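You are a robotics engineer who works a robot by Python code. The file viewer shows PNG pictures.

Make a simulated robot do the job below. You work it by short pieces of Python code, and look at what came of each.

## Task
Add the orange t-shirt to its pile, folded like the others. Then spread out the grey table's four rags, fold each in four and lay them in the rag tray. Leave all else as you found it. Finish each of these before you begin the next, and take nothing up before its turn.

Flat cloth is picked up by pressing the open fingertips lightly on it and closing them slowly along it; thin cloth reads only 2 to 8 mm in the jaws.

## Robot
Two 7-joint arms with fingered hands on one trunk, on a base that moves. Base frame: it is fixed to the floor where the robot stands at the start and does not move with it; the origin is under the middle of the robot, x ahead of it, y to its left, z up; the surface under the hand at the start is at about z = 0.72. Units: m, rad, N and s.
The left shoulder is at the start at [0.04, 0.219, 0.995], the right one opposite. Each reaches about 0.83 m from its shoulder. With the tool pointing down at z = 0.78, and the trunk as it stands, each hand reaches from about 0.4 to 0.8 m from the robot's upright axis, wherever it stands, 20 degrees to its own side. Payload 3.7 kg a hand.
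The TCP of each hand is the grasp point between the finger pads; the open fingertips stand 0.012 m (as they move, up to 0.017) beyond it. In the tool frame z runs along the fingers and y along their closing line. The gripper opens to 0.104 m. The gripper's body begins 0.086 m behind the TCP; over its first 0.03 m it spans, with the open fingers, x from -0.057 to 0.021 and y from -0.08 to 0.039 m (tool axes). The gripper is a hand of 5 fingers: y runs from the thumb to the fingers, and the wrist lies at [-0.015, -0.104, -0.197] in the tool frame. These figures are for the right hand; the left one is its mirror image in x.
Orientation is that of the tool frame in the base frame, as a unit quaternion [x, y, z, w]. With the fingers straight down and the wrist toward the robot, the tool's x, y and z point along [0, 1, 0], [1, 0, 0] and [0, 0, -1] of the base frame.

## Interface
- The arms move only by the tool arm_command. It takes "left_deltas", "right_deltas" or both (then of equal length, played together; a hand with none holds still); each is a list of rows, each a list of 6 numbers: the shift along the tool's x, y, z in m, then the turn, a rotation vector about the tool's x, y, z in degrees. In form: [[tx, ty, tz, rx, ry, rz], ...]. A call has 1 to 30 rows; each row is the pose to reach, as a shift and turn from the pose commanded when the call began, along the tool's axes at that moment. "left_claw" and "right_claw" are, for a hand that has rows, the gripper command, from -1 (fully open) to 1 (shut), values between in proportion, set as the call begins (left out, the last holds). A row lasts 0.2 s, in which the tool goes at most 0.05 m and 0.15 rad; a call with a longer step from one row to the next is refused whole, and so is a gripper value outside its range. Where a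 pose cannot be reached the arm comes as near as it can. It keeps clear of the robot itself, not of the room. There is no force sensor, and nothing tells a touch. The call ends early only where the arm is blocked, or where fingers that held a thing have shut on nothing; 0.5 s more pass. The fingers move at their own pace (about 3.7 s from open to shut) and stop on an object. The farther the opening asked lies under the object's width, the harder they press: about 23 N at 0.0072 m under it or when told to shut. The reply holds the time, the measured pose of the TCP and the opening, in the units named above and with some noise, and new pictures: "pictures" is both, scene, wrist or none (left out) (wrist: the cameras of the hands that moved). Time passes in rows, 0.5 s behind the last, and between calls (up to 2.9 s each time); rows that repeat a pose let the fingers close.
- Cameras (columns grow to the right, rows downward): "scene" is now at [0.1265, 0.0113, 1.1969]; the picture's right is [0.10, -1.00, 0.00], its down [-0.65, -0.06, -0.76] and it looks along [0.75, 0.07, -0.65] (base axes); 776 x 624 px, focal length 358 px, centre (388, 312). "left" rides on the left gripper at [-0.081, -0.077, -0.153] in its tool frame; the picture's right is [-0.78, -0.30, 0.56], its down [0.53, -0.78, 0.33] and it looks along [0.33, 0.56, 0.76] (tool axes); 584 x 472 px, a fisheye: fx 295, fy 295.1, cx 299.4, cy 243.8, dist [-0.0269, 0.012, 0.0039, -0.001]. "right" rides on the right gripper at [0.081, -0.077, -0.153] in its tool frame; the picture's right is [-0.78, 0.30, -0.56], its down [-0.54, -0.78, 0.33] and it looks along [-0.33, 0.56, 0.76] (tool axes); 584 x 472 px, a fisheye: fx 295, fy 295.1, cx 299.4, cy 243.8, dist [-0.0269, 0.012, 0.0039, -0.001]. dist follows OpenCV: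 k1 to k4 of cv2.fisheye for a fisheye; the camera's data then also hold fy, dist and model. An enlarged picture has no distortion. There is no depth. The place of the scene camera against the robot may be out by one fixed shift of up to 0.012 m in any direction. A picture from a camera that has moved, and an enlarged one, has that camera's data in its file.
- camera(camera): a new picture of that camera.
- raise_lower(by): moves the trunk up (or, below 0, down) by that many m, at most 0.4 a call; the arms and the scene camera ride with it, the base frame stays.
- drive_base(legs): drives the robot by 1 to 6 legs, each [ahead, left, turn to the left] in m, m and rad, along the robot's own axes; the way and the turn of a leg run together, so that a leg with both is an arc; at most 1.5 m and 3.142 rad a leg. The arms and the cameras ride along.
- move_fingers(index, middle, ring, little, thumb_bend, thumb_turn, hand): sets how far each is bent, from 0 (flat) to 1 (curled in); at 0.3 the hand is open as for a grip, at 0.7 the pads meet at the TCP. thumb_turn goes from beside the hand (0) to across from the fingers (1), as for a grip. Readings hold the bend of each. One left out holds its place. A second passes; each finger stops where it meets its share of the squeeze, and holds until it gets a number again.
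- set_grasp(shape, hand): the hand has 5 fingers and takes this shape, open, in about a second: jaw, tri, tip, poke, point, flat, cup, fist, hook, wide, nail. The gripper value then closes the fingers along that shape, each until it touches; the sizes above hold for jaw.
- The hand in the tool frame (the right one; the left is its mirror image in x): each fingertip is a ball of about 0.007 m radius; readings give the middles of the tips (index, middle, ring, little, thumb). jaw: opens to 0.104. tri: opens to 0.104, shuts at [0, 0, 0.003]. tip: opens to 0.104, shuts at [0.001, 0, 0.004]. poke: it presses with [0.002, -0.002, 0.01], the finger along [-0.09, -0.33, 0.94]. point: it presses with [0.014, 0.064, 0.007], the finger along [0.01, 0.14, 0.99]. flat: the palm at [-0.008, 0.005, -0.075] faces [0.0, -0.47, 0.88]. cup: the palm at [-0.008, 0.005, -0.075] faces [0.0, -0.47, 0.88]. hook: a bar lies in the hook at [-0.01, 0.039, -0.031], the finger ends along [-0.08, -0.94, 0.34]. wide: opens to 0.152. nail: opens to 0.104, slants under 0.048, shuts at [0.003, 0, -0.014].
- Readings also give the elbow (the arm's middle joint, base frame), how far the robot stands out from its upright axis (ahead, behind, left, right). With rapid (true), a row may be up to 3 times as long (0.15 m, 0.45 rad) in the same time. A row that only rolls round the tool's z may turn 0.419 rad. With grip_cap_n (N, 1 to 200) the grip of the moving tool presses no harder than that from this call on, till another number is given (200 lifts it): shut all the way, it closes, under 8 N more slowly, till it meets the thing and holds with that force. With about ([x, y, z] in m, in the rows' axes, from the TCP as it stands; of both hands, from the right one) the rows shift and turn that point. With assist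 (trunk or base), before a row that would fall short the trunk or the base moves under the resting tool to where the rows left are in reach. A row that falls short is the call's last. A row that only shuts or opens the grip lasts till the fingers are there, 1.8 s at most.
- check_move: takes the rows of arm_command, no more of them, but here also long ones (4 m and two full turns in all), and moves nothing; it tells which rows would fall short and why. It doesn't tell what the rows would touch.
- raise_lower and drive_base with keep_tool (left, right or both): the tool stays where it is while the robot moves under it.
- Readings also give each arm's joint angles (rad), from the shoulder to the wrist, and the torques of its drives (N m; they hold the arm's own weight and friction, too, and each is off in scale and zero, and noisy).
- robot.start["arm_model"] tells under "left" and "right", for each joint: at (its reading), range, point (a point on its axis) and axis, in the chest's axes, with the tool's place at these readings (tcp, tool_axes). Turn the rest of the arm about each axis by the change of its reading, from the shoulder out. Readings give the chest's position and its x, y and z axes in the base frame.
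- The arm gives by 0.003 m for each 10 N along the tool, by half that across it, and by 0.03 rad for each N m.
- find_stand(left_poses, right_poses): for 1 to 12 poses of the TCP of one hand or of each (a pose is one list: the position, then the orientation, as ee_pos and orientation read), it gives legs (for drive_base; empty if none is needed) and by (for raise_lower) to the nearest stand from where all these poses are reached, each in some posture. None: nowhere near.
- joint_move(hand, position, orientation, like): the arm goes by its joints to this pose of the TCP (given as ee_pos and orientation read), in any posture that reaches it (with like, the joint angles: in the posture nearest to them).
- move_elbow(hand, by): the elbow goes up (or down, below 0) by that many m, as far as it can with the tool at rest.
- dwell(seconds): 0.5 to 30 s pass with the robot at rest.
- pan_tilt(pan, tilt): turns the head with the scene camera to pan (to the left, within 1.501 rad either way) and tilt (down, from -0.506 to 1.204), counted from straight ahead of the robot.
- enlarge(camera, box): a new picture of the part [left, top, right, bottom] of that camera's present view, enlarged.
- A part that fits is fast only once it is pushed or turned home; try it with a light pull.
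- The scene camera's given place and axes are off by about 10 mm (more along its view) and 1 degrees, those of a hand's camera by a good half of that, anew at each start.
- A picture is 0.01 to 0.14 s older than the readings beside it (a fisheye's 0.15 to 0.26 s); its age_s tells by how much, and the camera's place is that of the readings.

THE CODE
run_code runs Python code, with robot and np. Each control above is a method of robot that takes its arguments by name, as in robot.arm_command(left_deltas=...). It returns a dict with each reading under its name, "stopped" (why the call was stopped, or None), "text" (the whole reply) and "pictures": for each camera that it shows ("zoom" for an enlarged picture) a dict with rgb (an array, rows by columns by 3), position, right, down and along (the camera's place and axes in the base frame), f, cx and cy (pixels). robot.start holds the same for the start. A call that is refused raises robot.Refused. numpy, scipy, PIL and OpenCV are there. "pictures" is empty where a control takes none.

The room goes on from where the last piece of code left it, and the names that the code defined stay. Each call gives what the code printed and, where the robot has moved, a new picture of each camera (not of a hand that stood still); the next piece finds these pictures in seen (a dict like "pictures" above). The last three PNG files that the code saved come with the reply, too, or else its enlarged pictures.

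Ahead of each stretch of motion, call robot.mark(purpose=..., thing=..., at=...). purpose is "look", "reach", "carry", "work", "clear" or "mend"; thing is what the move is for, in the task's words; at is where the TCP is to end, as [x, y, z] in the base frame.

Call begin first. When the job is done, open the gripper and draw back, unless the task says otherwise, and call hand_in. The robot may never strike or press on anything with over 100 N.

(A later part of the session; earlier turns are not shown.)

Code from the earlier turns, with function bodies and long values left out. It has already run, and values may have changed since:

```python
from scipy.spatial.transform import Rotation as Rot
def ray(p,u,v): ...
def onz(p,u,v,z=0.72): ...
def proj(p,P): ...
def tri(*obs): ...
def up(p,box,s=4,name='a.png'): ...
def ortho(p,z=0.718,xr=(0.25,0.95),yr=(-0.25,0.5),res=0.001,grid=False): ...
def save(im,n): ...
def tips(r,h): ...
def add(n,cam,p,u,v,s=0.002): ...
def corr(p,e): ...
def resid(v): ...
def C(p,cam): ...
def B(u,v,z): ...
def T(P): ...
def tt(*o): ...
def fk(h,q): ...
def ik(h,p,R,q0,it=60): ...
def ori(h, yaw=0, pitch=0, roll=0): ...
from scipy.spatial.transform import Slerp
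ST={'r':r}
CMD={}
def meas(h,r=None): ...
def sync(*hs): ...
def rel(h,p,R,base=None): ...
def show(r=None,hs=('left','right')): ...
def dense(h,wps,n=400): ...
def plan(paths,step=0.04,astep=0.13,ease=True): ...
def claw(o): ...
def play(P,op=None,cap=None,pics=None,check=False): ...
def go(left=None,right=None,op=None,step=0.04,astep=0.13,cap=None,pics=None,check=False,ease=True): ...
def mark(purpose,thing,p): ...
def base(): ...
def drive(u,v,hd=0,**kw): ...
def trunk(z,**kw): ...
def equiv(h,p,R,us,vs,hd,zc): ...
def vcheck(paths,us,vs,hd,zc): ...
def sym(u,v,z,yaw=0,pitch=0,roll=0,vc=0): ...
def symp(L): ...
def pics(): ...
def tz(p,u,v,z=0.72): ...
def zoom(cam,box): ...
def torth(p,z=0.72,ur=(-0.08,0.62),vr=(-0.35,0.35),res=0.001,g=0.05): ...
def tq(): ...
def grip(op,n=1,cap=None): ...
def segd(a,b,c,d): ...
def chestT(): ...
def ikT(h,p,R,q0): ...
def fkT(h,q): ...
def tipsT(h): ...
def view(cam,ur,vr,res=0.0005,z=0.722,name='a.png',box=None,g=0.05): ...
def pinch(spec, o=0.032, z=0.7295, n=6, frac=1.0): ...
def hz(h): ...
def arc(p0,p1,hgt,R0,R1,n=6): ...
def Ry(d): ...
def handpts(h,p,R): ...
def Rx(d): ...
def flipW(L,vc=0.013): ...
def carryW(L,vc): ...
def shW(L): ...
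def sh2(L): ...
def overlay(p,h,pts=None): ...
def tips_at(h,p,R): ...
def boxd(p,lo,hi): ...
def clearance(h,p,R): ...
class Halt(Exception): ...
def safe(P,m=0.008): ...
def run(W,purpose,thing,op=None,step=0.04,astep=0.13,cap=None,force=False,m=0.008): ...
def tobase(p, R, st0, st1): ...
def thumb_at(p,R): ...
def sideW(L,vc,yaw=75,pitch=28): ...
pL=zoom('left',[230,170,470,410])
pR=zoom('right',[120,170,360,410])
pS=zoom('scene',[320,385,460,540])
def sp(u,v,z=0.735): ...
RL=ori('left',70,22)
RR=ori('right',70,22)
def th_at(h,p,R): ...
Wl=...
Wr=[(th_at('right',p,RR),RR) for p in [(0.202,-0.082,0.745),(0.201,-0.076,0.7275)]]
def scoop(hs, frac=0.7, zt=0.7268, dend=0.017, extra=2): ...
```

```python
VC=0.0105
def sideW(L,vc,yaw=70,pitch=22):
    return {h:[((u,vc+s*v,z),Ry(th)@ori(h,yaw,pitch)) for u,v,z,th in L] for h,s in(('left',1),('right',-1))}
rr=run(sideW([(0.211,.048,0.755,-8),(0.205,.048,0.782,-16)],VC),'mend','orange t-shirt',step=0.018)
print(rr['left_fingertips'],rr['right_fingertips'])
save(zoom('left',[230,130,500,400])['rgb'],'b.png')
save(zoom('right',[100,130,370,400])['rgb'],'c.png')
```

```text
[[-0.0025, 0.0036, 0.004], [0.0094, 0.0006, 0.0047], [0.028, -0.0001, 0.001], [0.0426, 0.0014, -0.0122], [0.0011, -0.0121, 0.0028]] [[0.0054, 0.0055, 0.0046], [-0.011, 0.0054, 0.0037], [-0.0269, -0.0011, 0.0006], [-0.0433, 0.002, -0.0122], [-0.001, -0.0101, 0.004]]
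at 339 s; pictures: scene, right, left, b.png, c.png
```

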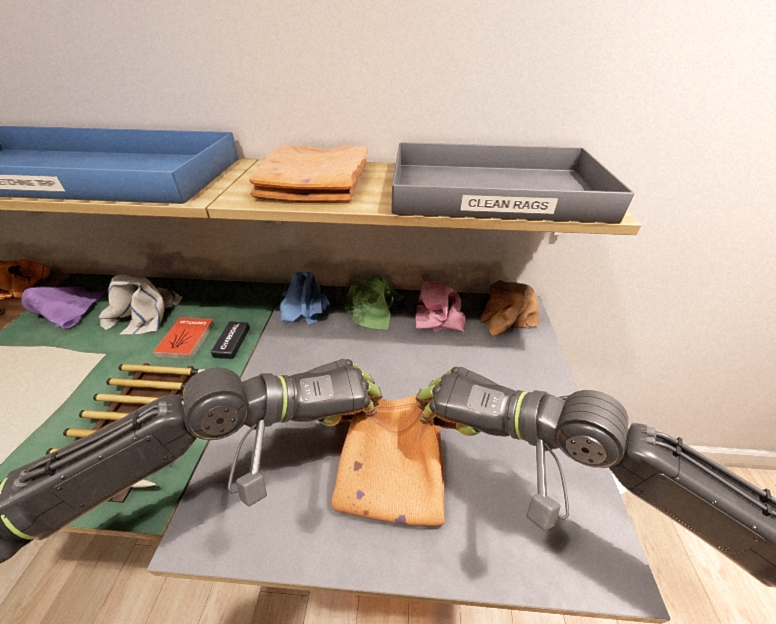

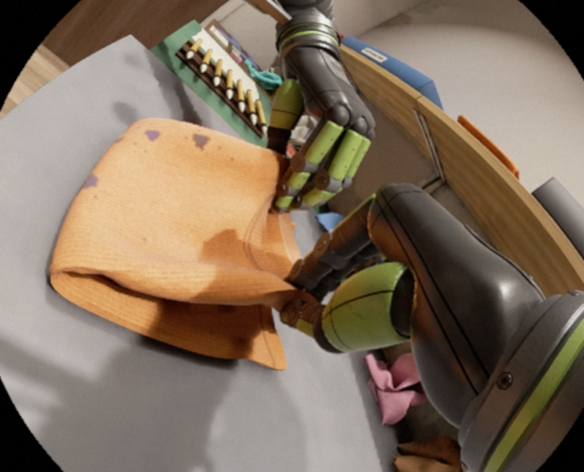

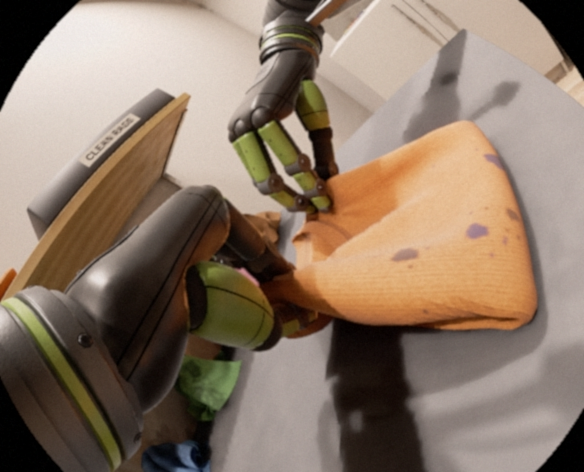

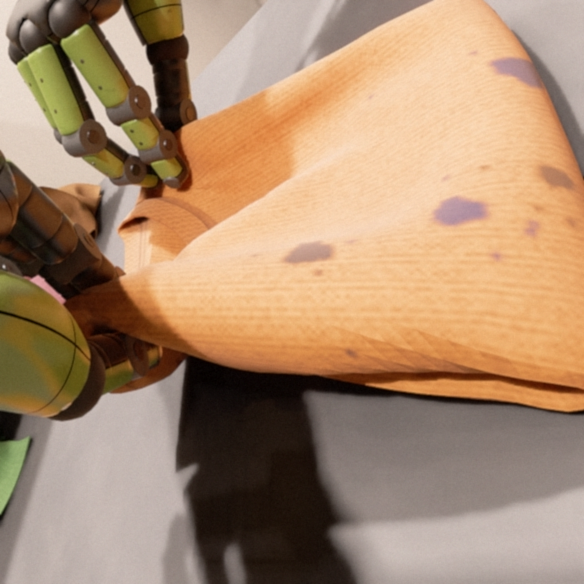

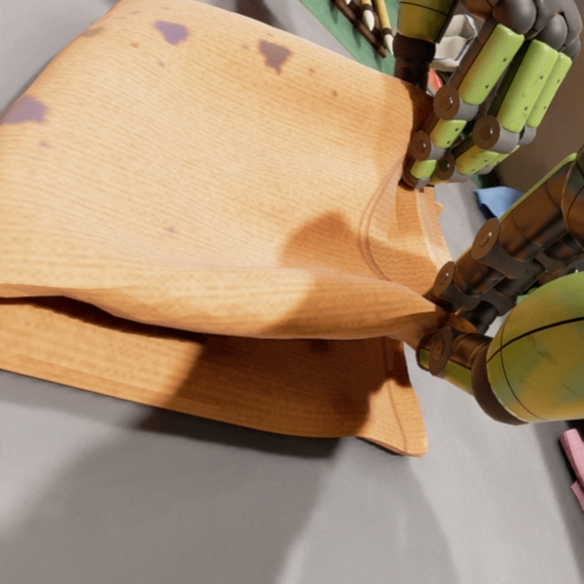

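```python
save(zoom('left',[260,270,390,400])['rgb'],'b.png')
pR=zoom('right',[170,260,320,410]);save(pR['rgb'],'c.png')
save(zoom('scene',[320,370,470,490])['rgb'],'a.png')
for q in [(440,410),(360,395),(200,345)]: print(tz(pR,*q,0.724))
```

```text
[ 0.2507 -0.0673  0.724 ]
[ 0.2228 -0.067   0.724 ]
[ 0.1798 -0.0631  0.724 ]
at 339 s; pictures: b.png, c.png, a.png
```

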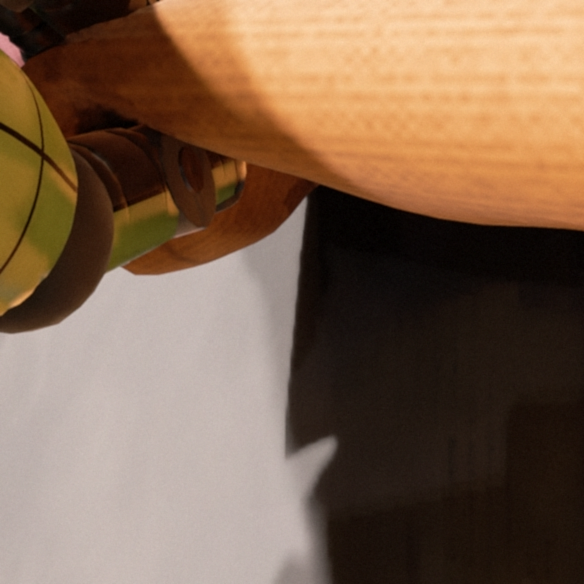

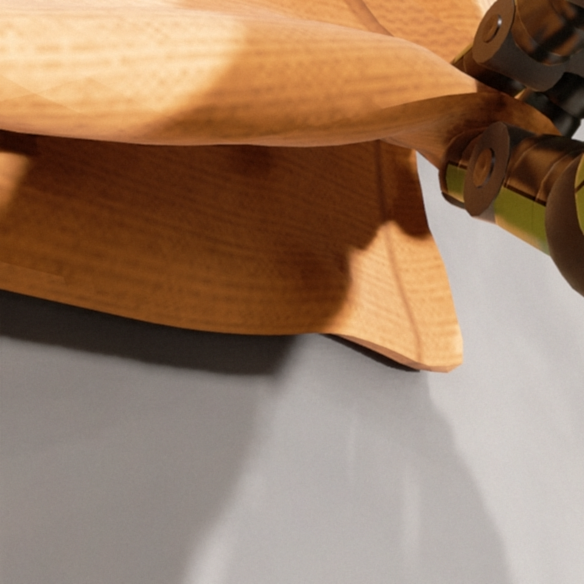

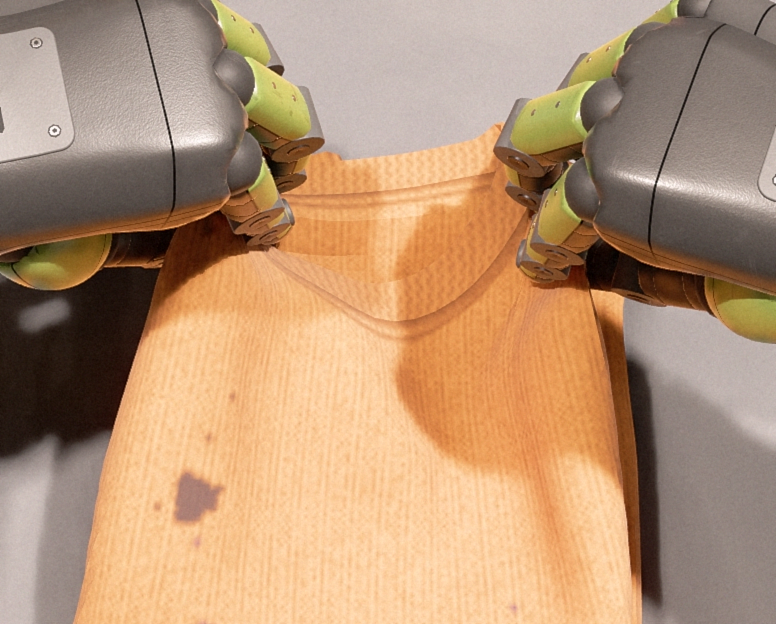

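```python
pr,Rr=CMD['right']
rr=run({'right':[((0.208,-0.044,0.760),Rr)]},'mend','orange t-shirt',step=0.012)
pr,Rr=CMD['right']
R2=Ry(-10)@ori('right',72,30)
sl=Slerp([0,1],Rot.from_matrix([Rr,R2]))
# fingers stay about in place while the thumb opens outward, then the thumb goes down
P={'right':[]}
for i in range(10):
    f=(i+1)/10
    P['right'].append((pr+np.array([-0.008,-0.028,0.0])*min(1,f*1.15)+np.array([0,0,-0.004])*f,sl(f).as_matrix()))
mark('mend','orange t-shirt',P['right'][-1][0])
rr=play(P,{'right':0.05})
print(tipsT('right'))
pR=zoom('right',[130,170,370,410]);save(pR['rgb'],'c.png')
save(zoom('scene',[320,370,490,510])['rgb'],'a.png')
```

```text
[[ 0.2005 -0.0426  0.7691]
 [ 0.2151 -0.0476  0.772 ]
 [ 0.2292 -0.0536  0.779 ]
 [ 0.2414 -0.064   0.7919]
 [ 0.1936 -0.0984  0.7373]]
at 342 s; pictures: scene, right, c.png, a.png
```

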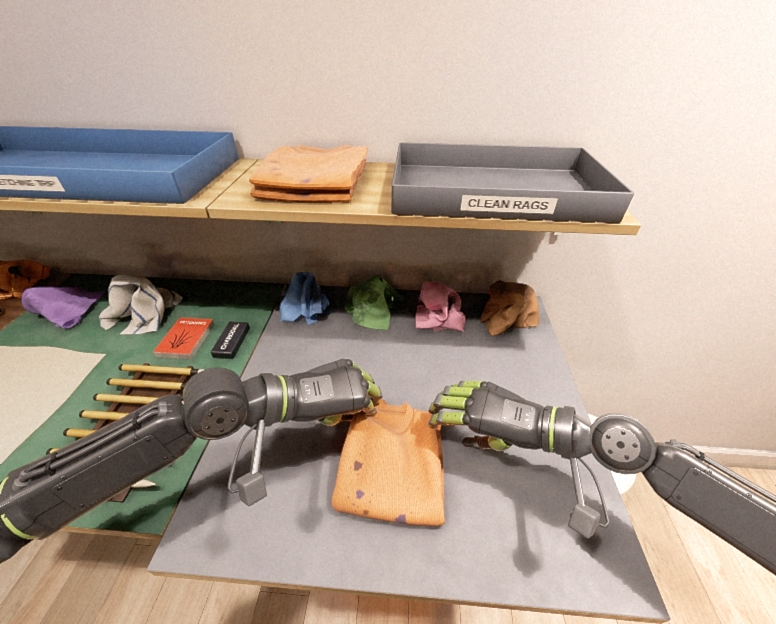

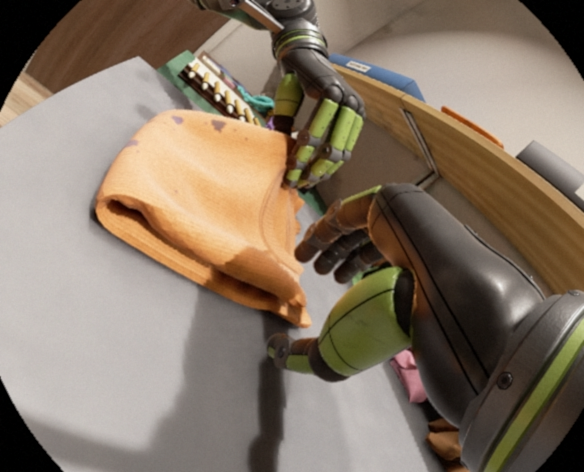

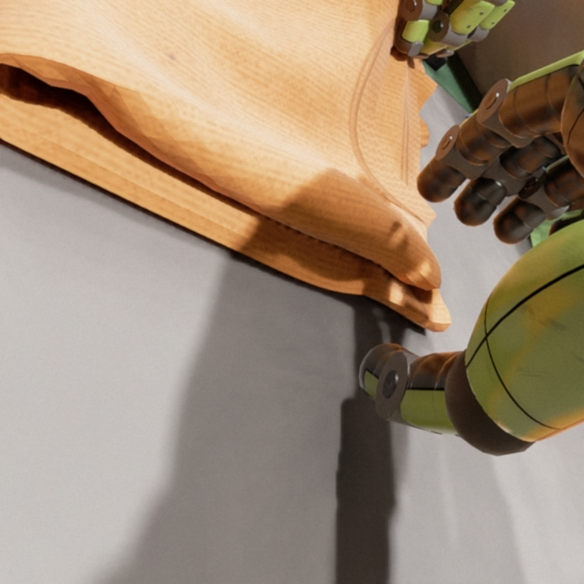

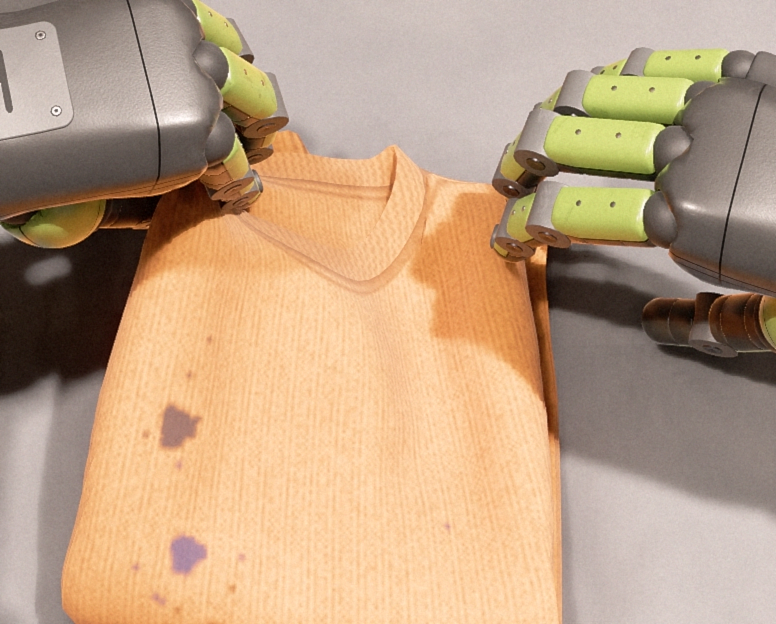

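```python
Wr=[(th_at('right',p,R2),R2) for p in [(0.202,-0.085,0.7265),(0.205,-0.072,0.7255),(0.207,-0.058,0.7255)]]
rr=run({'right':Wr},'mend','orange t-shirt',step=0.01)
print(tipsT('right'))
pR=zoom('right',[170,210,370,410]);save(pR['rgb'],'c.png')
save(zoom('scene',[320,370,490,510])['rgb'],'a.png')
```

```text
[[ 0.2134 -0.0031  0.7604]
 [ 0.2279 -0.0081  0.7635]
 [ 0.242  -0.0141  0.7705]
 [ 0.2541 -0.0244  0.7835]
 [ 0.2072 -0.0578  0.7286]]
at 344 s; pictures: scene, right, c.png, a.png
```

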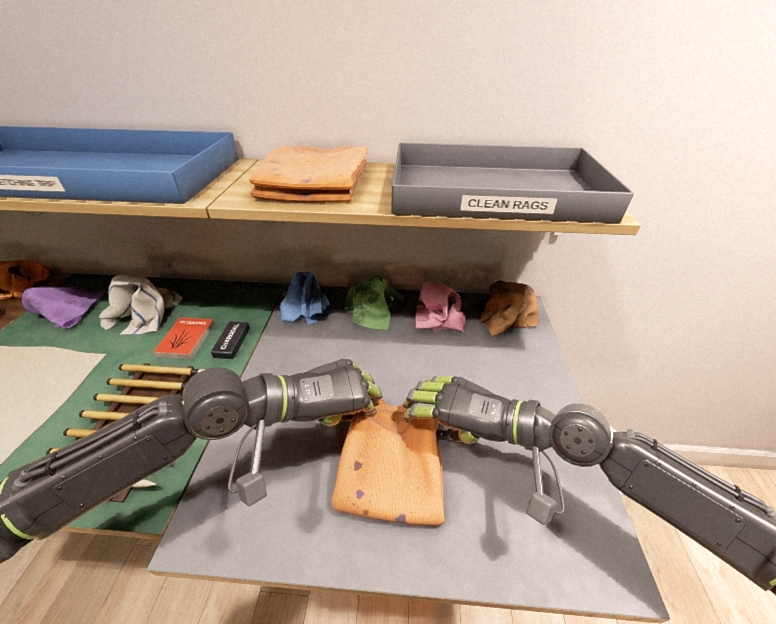

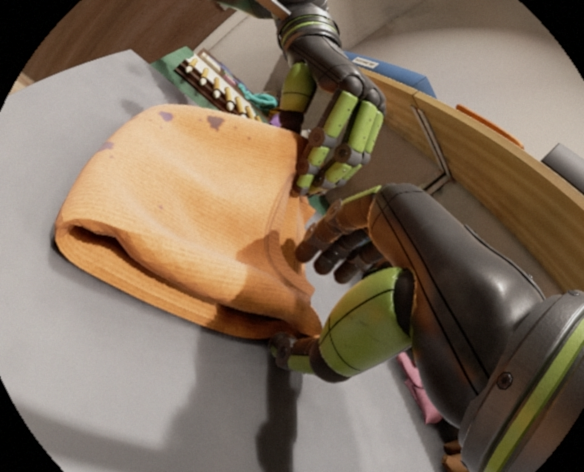

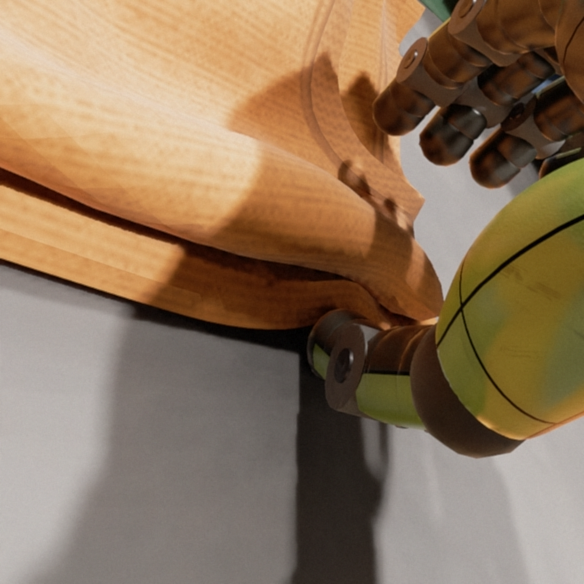

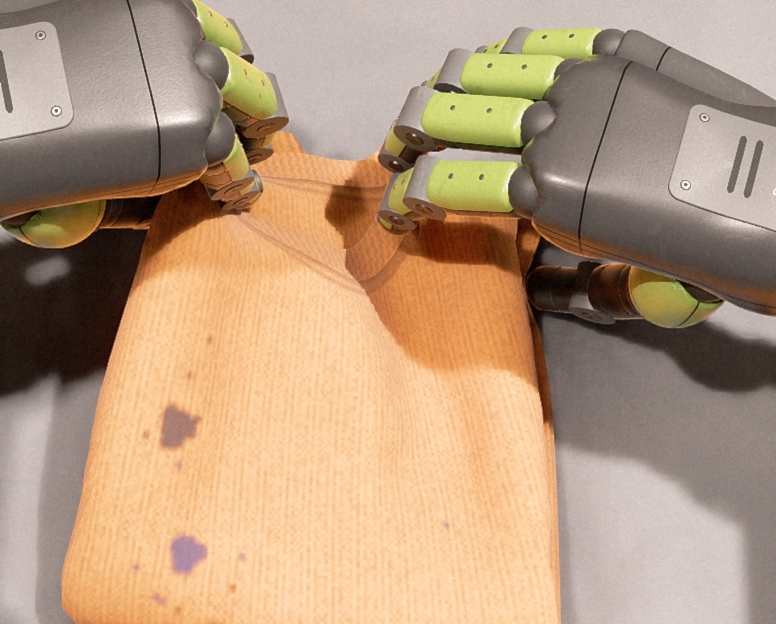

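```python
mark('mend','orange t-shirt',(0.213,-0.02,0.734))
rr=scoop(['right'],frac=0.6,zt=0.7258)
pr,Rr=CMD['right']
rr=run({'right':[(pr+[-0.002,-0.002,0.02],Rr),((0.205,pr[1]-0.008,0.782),Ry(-16)@ori('right',70,22))]},'mend','orange t-shirt',step=0.015)
print(rr['right_fingertips'])
pR=zoom('right',[100,170,370,440]);save(pR['rgb'],'c.png')
save(zoom('scene',[320,370,490,530])['rgb'],'a.png')
save(zoom('left',[230,130,500,400])['rgb'],'b.png')
```

```text
right [ 0.2143 -0.0206  0.7337] open 0.0 tips [[0.0071, 0.0055, 0.0054], [-0.0122, 0.0053, 0.0046], [-0.0269, 0.0017, 0.0014], [-0.0427, 0.002, -0.0114], [-0.0014, -0.0107, 0.0027]]
[[0.0055, 0.0055, 0.0049], [-0.0107, 0.0049, 0.0051], [-0.0263, 0.0, 0.0], [-0.0427, 0.002, -0.0114], [-0.0008, -0.012, 0.0042]]
at 348 s; pictures: scene, right, c.png, a.png, b.png
```

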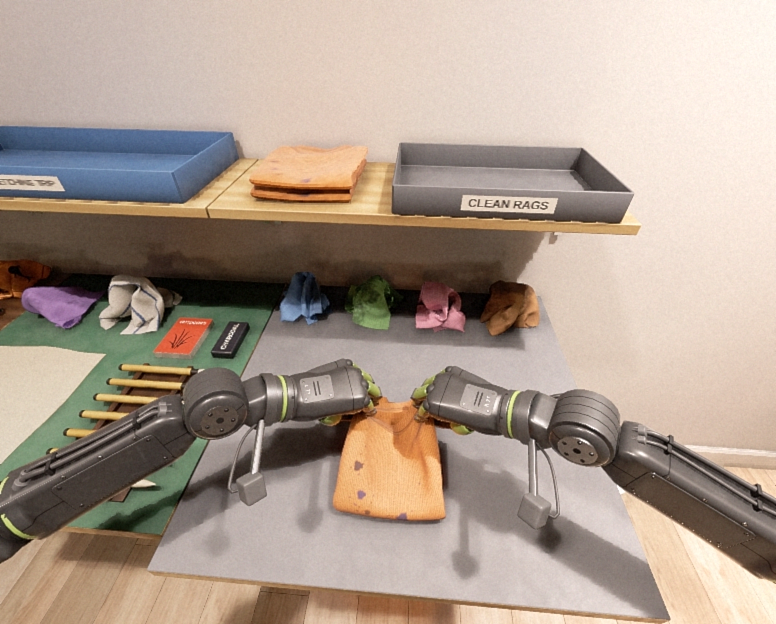

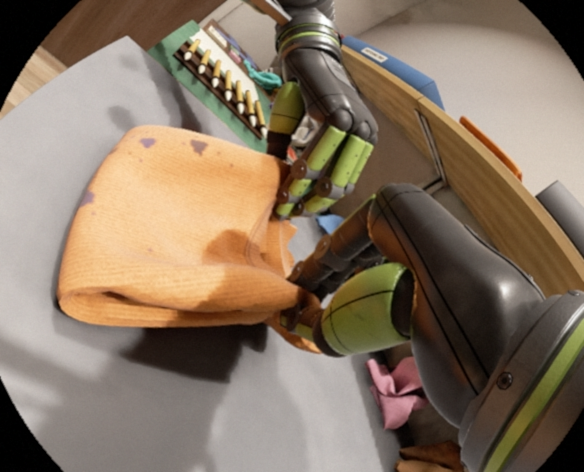

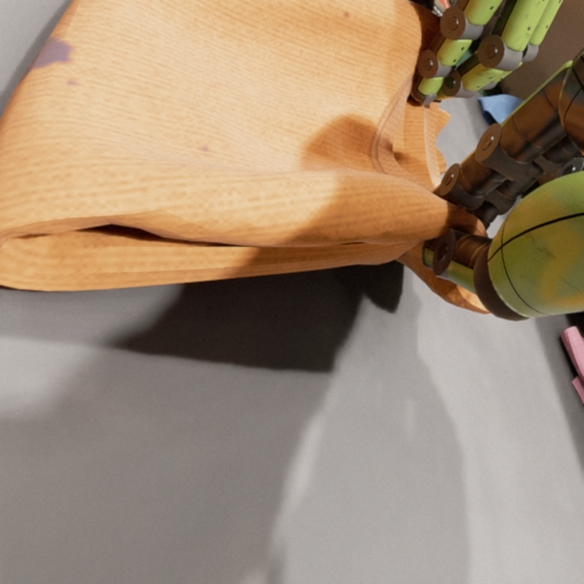

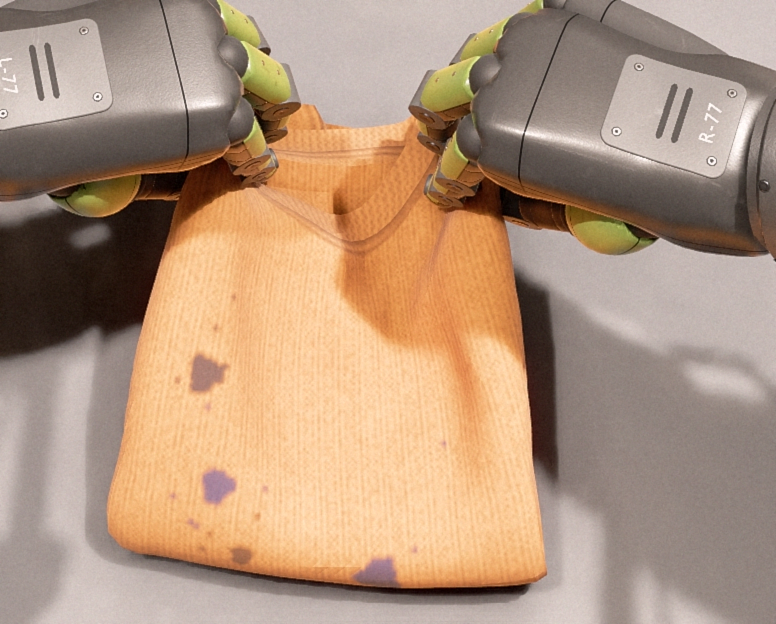

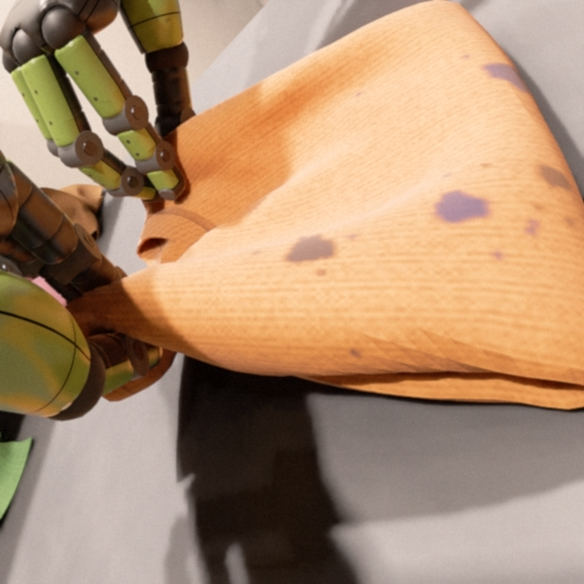

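```python
VC=0.015;HS=0.0445
rr=run(sideW([(0.185,HS,0.83,-30),(0.175,HS,0.90,-45),(0.20,HS,1.0,-50),(0.23,HS,1.04,-50)],VC),'carry','orange t-shirt',step=0.035)
mark('carry','orange t-shirt',(0.23,-0.03,1.24))
trunk(1.25)
mark('carry','orange t-shirt',(0.275,0.13,1.24))
b=base();drive(-0.18,b[1]+0.176-VC,0)
show()
save(zoom('left',[230,130,560,460])['rgb'],'b.png')
save(zoom('right',[40,130,370,460])['rgb'],'c.png')
```

```text
trunk [0.0867, 0.1446, 1.2328] None
base [-0.18   0.153  0.056] None
left p [0.274  0.2229 1.2225] err [0. 0. 0.] ang 0.0 open 0.0 q [0.929, 0.873, -0.6, 2.32, 1.124, -0.745, -0.45] elb [0.0358 0.6119 1.119 ]
right p [0.2742 0.1339 1.2227] err [0. 0. 0.] ang 0.0 open 0.0 q [1.025, 0.757, -0.726, 2.323, 0.92, -0.815, -0.281] elb [ 0.0705 -0.269   1.1222]
t 355.2 stopped None chest [-0.1799  0.1582  1.2327]
at 356 s; pictures: scene, right, left, b.png, c.png
```

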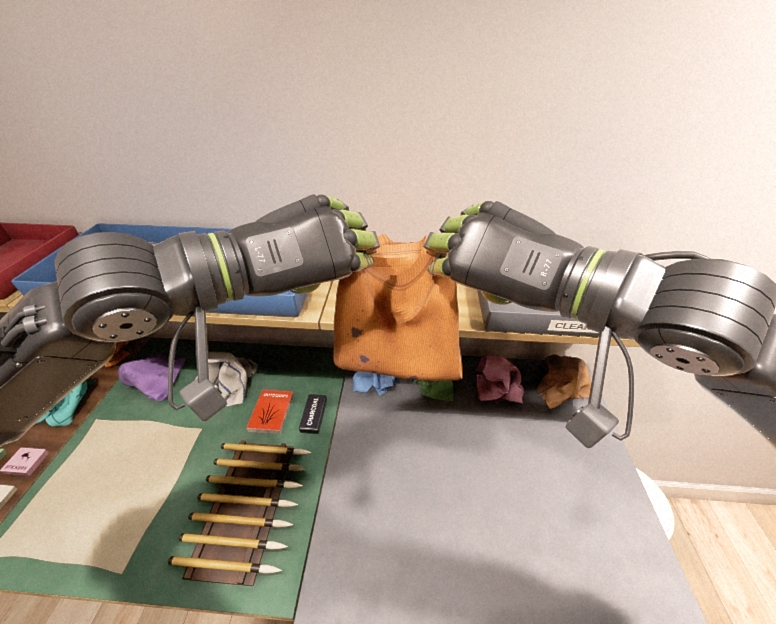

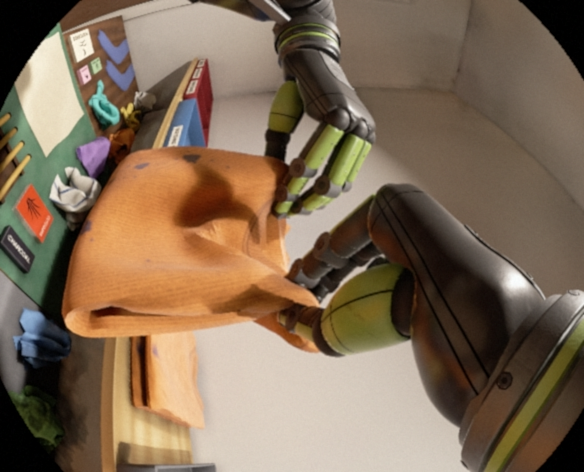

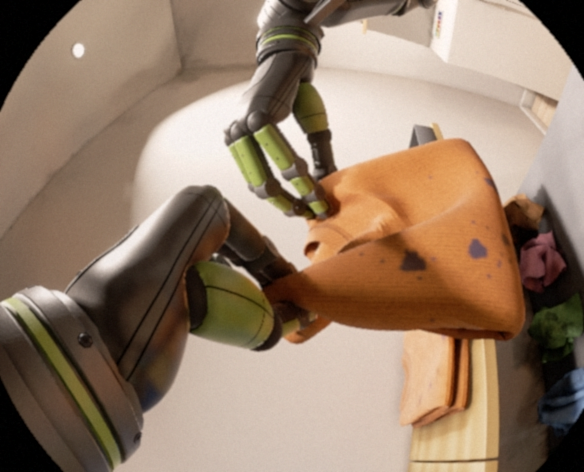

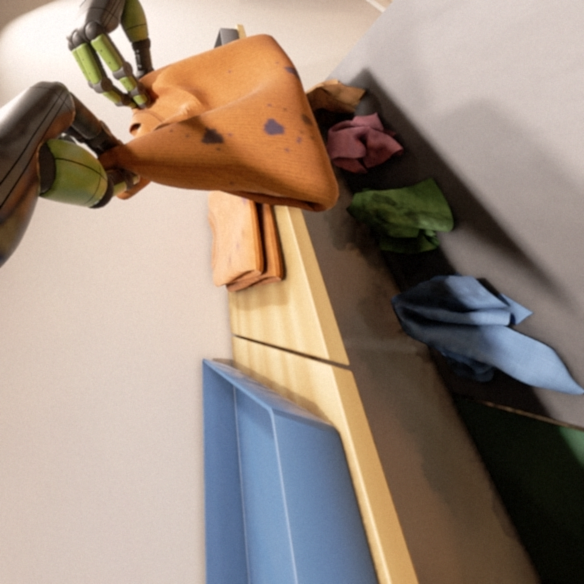

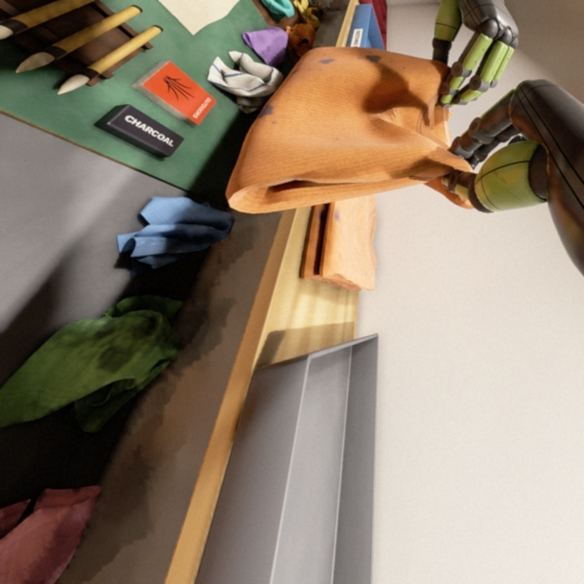

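```python
Pc={c:C(seen[c],c) for c in seen}
print('Lbottom',tt((Pc['left'],522,328),(Pc['scene'],335,367)),tt((Pc['right'],128,154),(Pc['scene'],335,367)))
print('Rbottom',tt((Pc['right'],65,322),(Pc['scene'],461,378)),tt((Pc['left'],465,142),(Pc['scene'],461,378)))
print('pile L front',tz(Pc['left'],450,409,1.06),'pile R front',tz(Pc['right'],148,405,1.06))
VP=0.177
L=[(0.36,HS,1.235,-50),(0.44,HS,1.225,-48),(0.475,HS,1.195,-44),(0.525,HS,1.15,-36),(0.555,HS,1.11,-30),(0.562,HS,1.092,-28)]
for yw in(70,66,62):
    W=sideW(L,VP,yw,24);P=plan(W,0.03);print(yw,safe(P))
    rr=robot.check_move(**{h+'_deltas':[rel(h,*x) for x in P[h]] for h in P}); print(rr['text'].split('fingertips')[0])
```

```text
Lbottom (array([0.2217, 0.2542, 1.1042]), array([0.0004, 0.0004])) (array([0.2204, 0.2538, 1.1049]), array([0.0002, 0.0002]))
Rbottom (array([0.2127, 0.102 , 1.1081]), array([0.0003, 0.0003])) (array([0.2089, 0.103 , 1.1135]), array([0.0003, 0.0003]))
pile L front [0.398  0.2592 1.06  ] pile R front [0.3978 0.1029 1.06  ]
70 True
every row is in reach
left 
66 True
every row is in reach
left 
62 True
every row is in reach
left
at 356 s; pictures: scene
```

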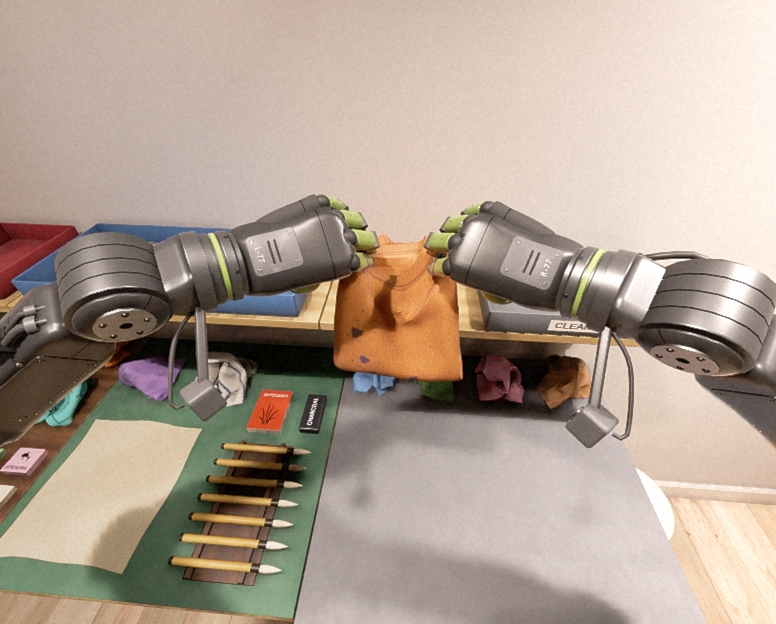

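```python
VP=0.179
rr=run(sideW([(0.36,HS,1.228,-49),(0.445,HS,1.22,-47),(0.478,HS,1.192,-45)],VP,70,23),'carry','orange t-shirt',step=0.03)
save(zoom('scene',[300,200,500,360])['rgb'],'a.png')
pL=zoom('left',[330,110,560,400]);save(pL['rgb'],'b.png')
pR=zoom('right',[30,110,280,400]);save(pR['rgb'],'c.png')
```

```text
at 358 s; pictures: scene, right, left, a.png, b.png, c.png
```

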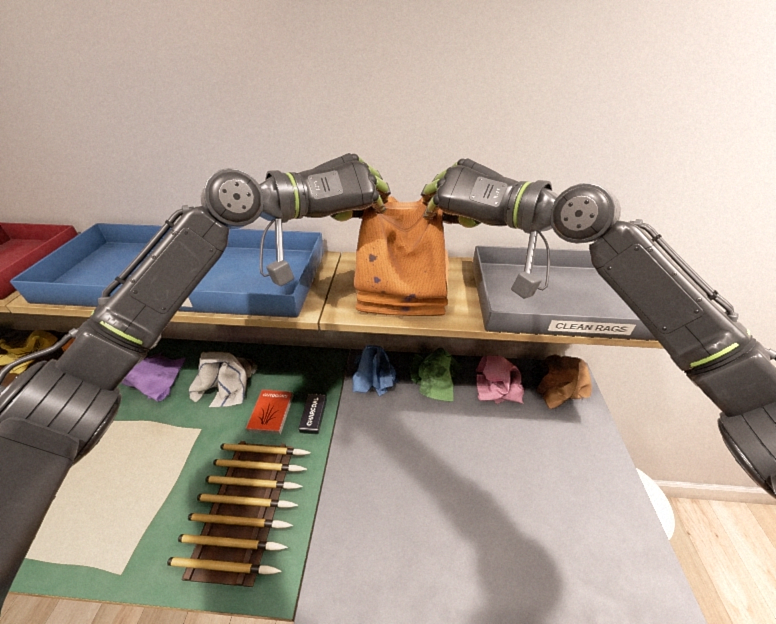

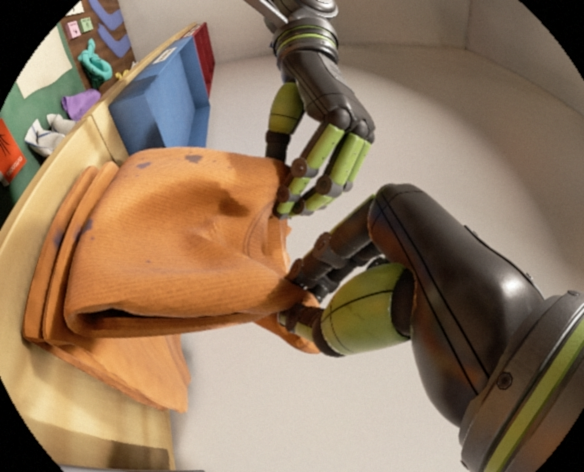

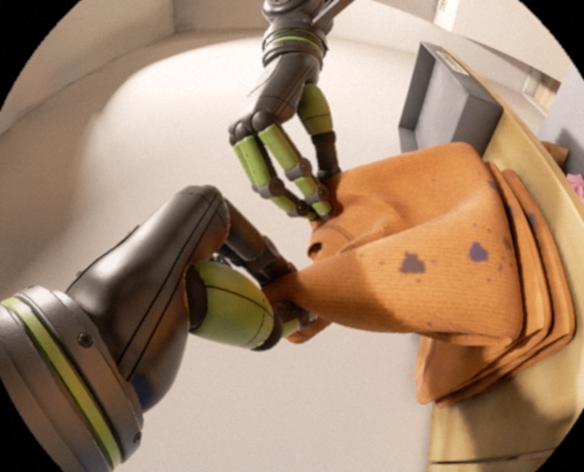

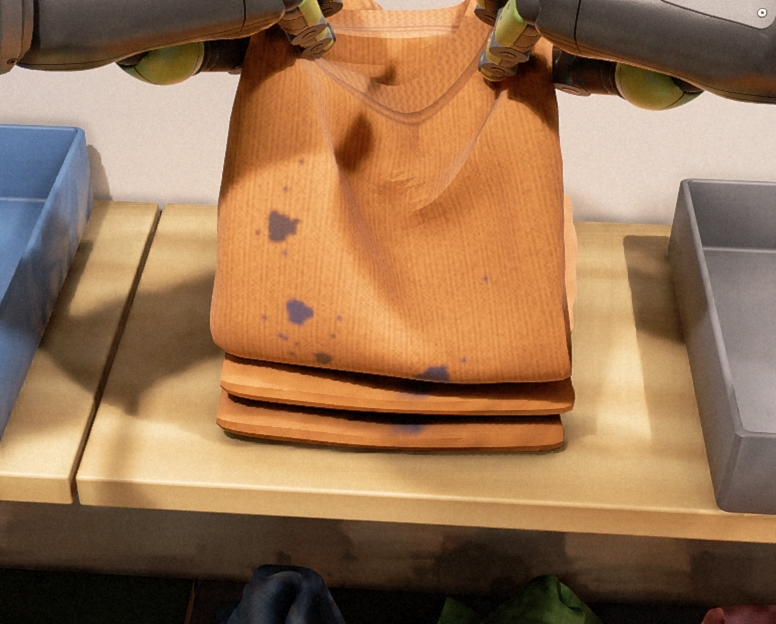

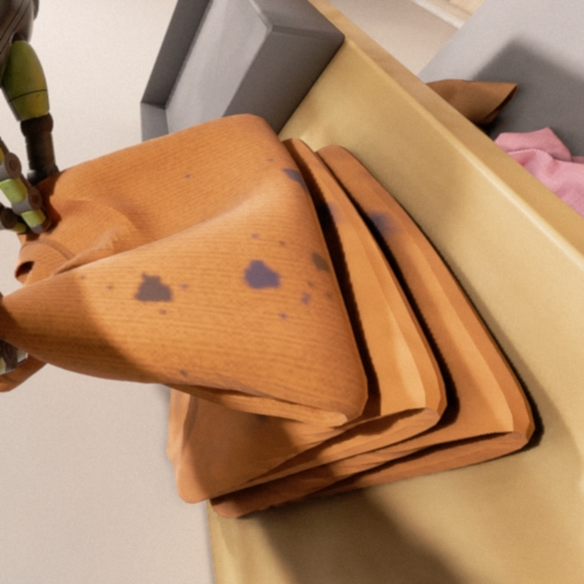

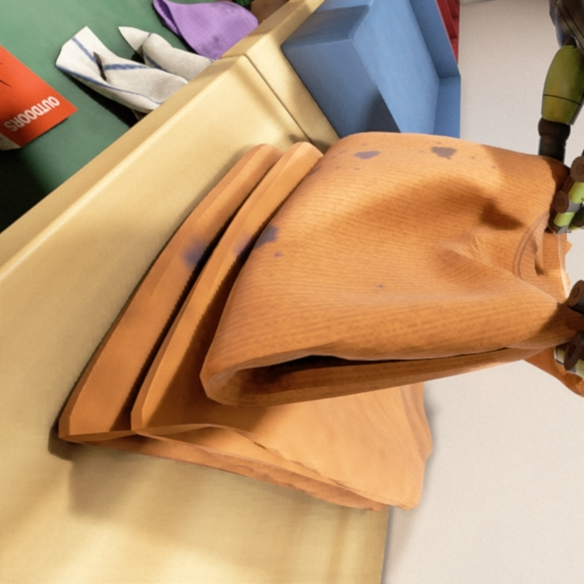

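```python
L=[(0.512,HS,1.168,-40),(0.545,HS,1.137,-33),(0.563,HS,1.108,-27),(0.562,HS,1.088,-24)]
W=sideW(L,VP-0.001,67,24)
rr=run(W,'carry','orange t-shirt',step=0.02)
show()
save(zoom('scene',[310,200,490,340])['rgb'],'a.png')
pL=zoom('left',[230,110,560,400]);save(pL['rgb'],'b.png')
pR=zoom('right',[30,110,370,400]);save(pR['rgb'],'c.png')
```

```text
left p [0.5621 0.2213 1.0891] err [ 0.1 -1.2  1.1] ang 0.1 open 0.0 q [1.292, 0.19, -0.665, 0.574, 1.749, -0.951, -1.524] elb [0.1626 0.425  1.1619]
right p [0.5632 0.1333 1.091 ] err [ 1.2 -0.2  3. ] ang 0.3 open 0.0 q [1.306, 0.147, -0.745, 0.579, 1.775, -0.873, -1.48] elb [ 0.1661 -0.0944  1.1651]
t 361.2 stopped None chest [-0.1784  0.1573  1.2327]
at 362 s; pictures: scene, right, left, a.png, b.png, c.png
```

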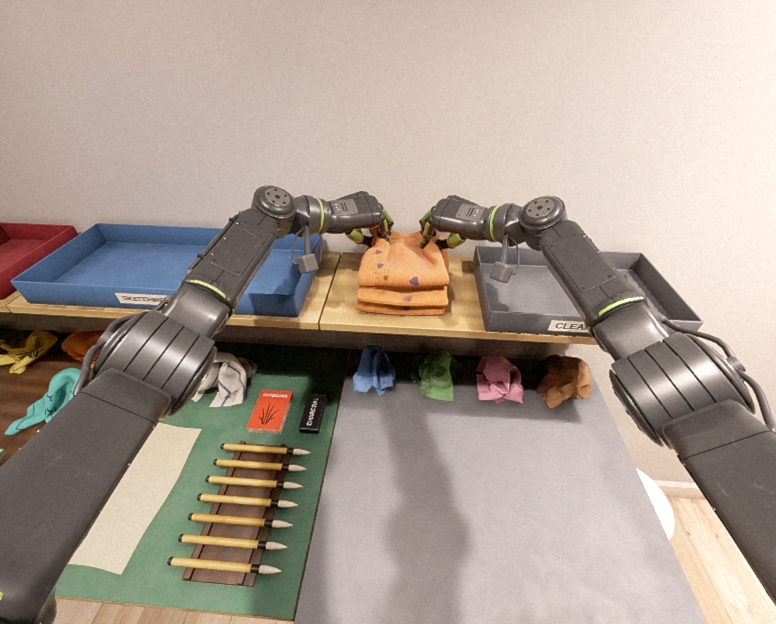

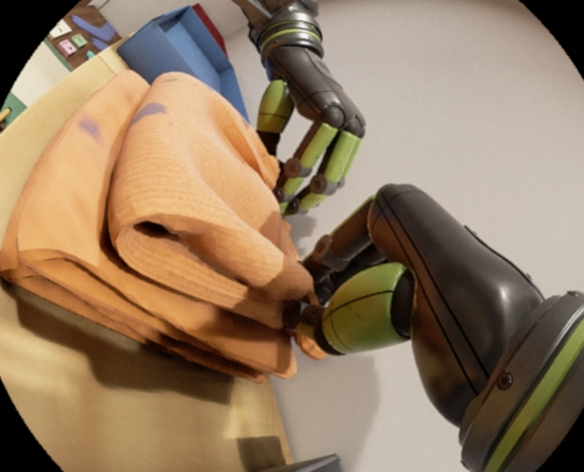

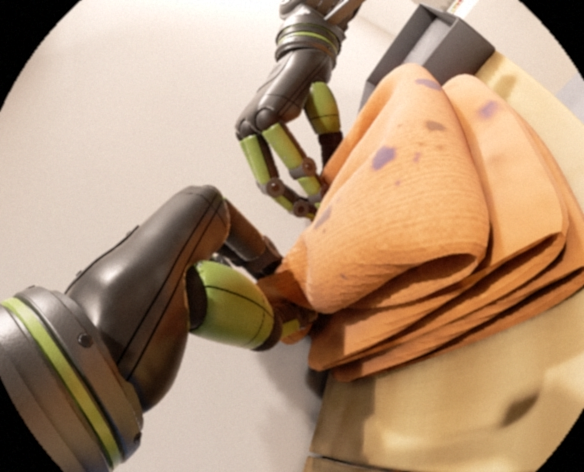

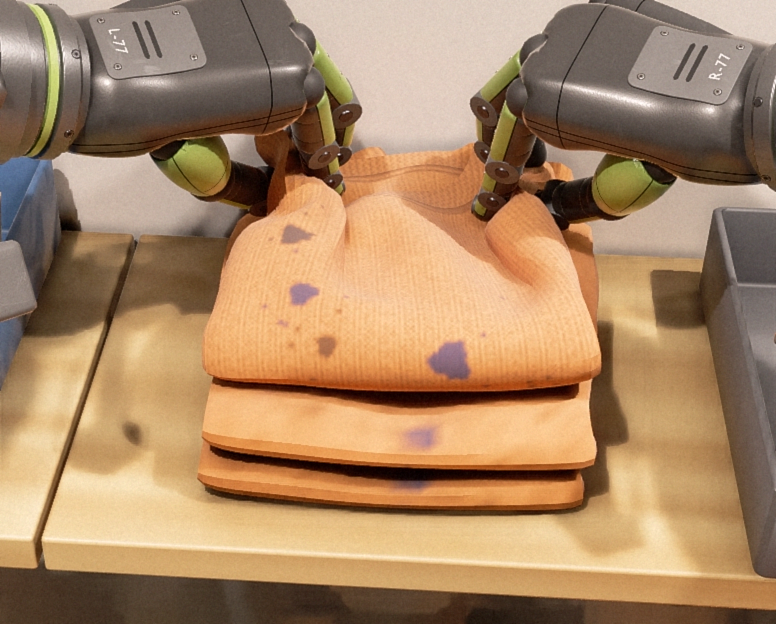

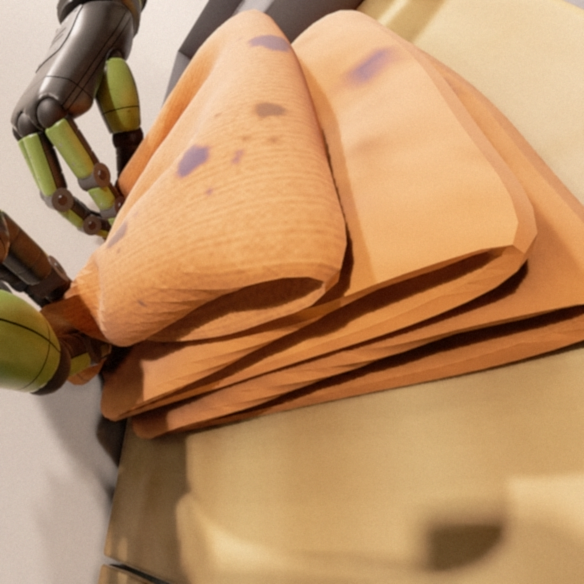

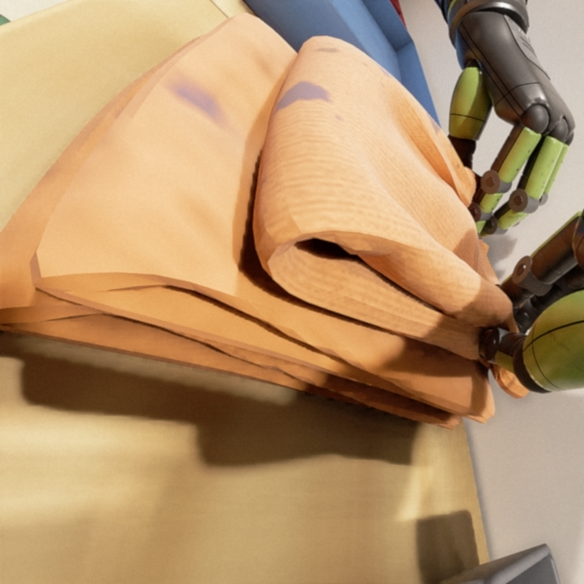

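```python
pS=zoom('scene',[310,200,490,340])
print('fold R',tt((pR,258,245),(pS,597,372)))
print('fold L',tt((pL,343,270),(pS,207,370)))
print('stain',tt((pL,268,42),(pS,449,360)),tt((pR,303,93),(pS,449,360)))
print('stain2',tt((pL,193,160),(pS,303,294)))
print('pile stain',tt((pL,370,66),(pS,421,437)),tt((pR,195,97),(pS,421,437)))
print('pile R corner',tt((pR,35,265),(pS,595,462)),'L',tt((pL,534,240),(pS,204,438)))
print('pile R far',tt((pR,492,412),(pS,592,228)))
print(tipsT('right'),tipsT('left'))
```

```text
fold R (array([0.4348, 0.1024, 1.0861]), array([0.0011, 0.0011]))
fold L (array([0.4349, 0.2556, 1.0775]), array([0.0009, 0.0009]))
stain (array([0.4292, 0.1598, 1.0938]), array([0.0023, 0.0023])) (array([0.4307, 0.1604, 1.0923]), array([0.0019, 0.0019]))
stain2 (array([0.451 , 0.2187, 1.1055]), array([0.0013, 0.0013]))
pile stain (array([0.4173, 0.1687, 1.064 ]), array([0.0019, 0.0019])) (array([0.4183, 0.1698, 1.0626]), array([0.0014, 0.0014]))
pile R corner (array([0.4164, 0.1018, 1.0565]), array([0.0023, 0.0023])) L (array([0.4129, 0.2537, 1.0611]), array([0.0019, 0.0019]))
pile R far (array([0.5702, 0.0947, 1.071 ]), array([0.0015, 0.0015]))
[[0.5609 0.1413 1.0869]
 [0.5777 0.1331 1.0944]
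 [0.5852 0.1229 1.1009]
 [0.5934 0.1139 1.1169]
 [0.5647 0.1243 1.0827]] [[0.5627 0.2158 1.0869]
 [0.5726 0.2227 1.0893]
 [0.5862 0.2319 1.0988]
 [0.5918 0.2413 1.1152]
 [0.5626 0.2308 1.0811]]
at 362 s; pictures: 690_zoom.png
```

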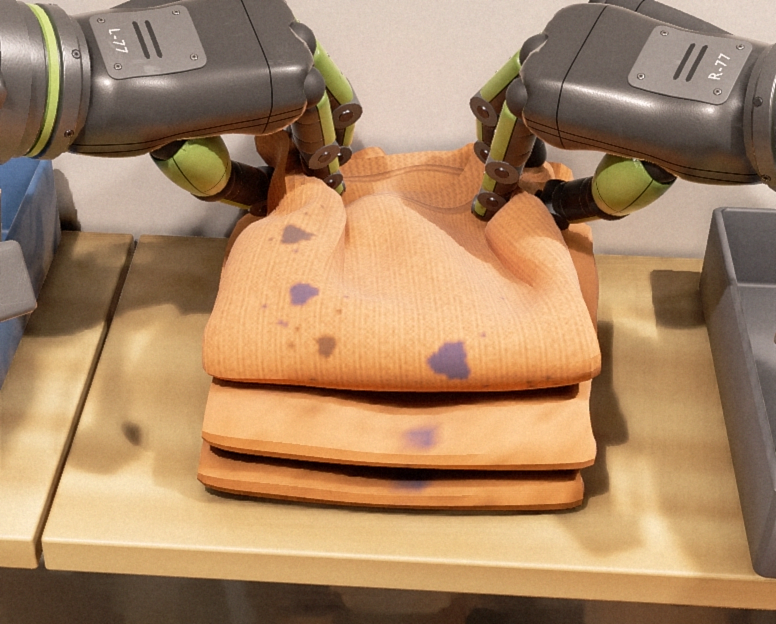

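```python
L=[(0.553,HS+0.002,1.094,-22),(0.544,HS+0.004,1.09,-19)]
rr=run(sideW(L,VP-0.001,67,24),'carry','orange t-shirt',step=0.008)
pS=zoom('scene',[310,200,490,340]);save(pS['rgb'],'a.png')
pL=zoom('left',[230,110,560,400]);save(pL['rgb'],'b.png')
pR=zoom('right',[30,110,370,400]);save(pR['rgb'],'c.png')
```

```text
at 363 s; pictures: scene, right, left, a.png, b.png, c.png
```

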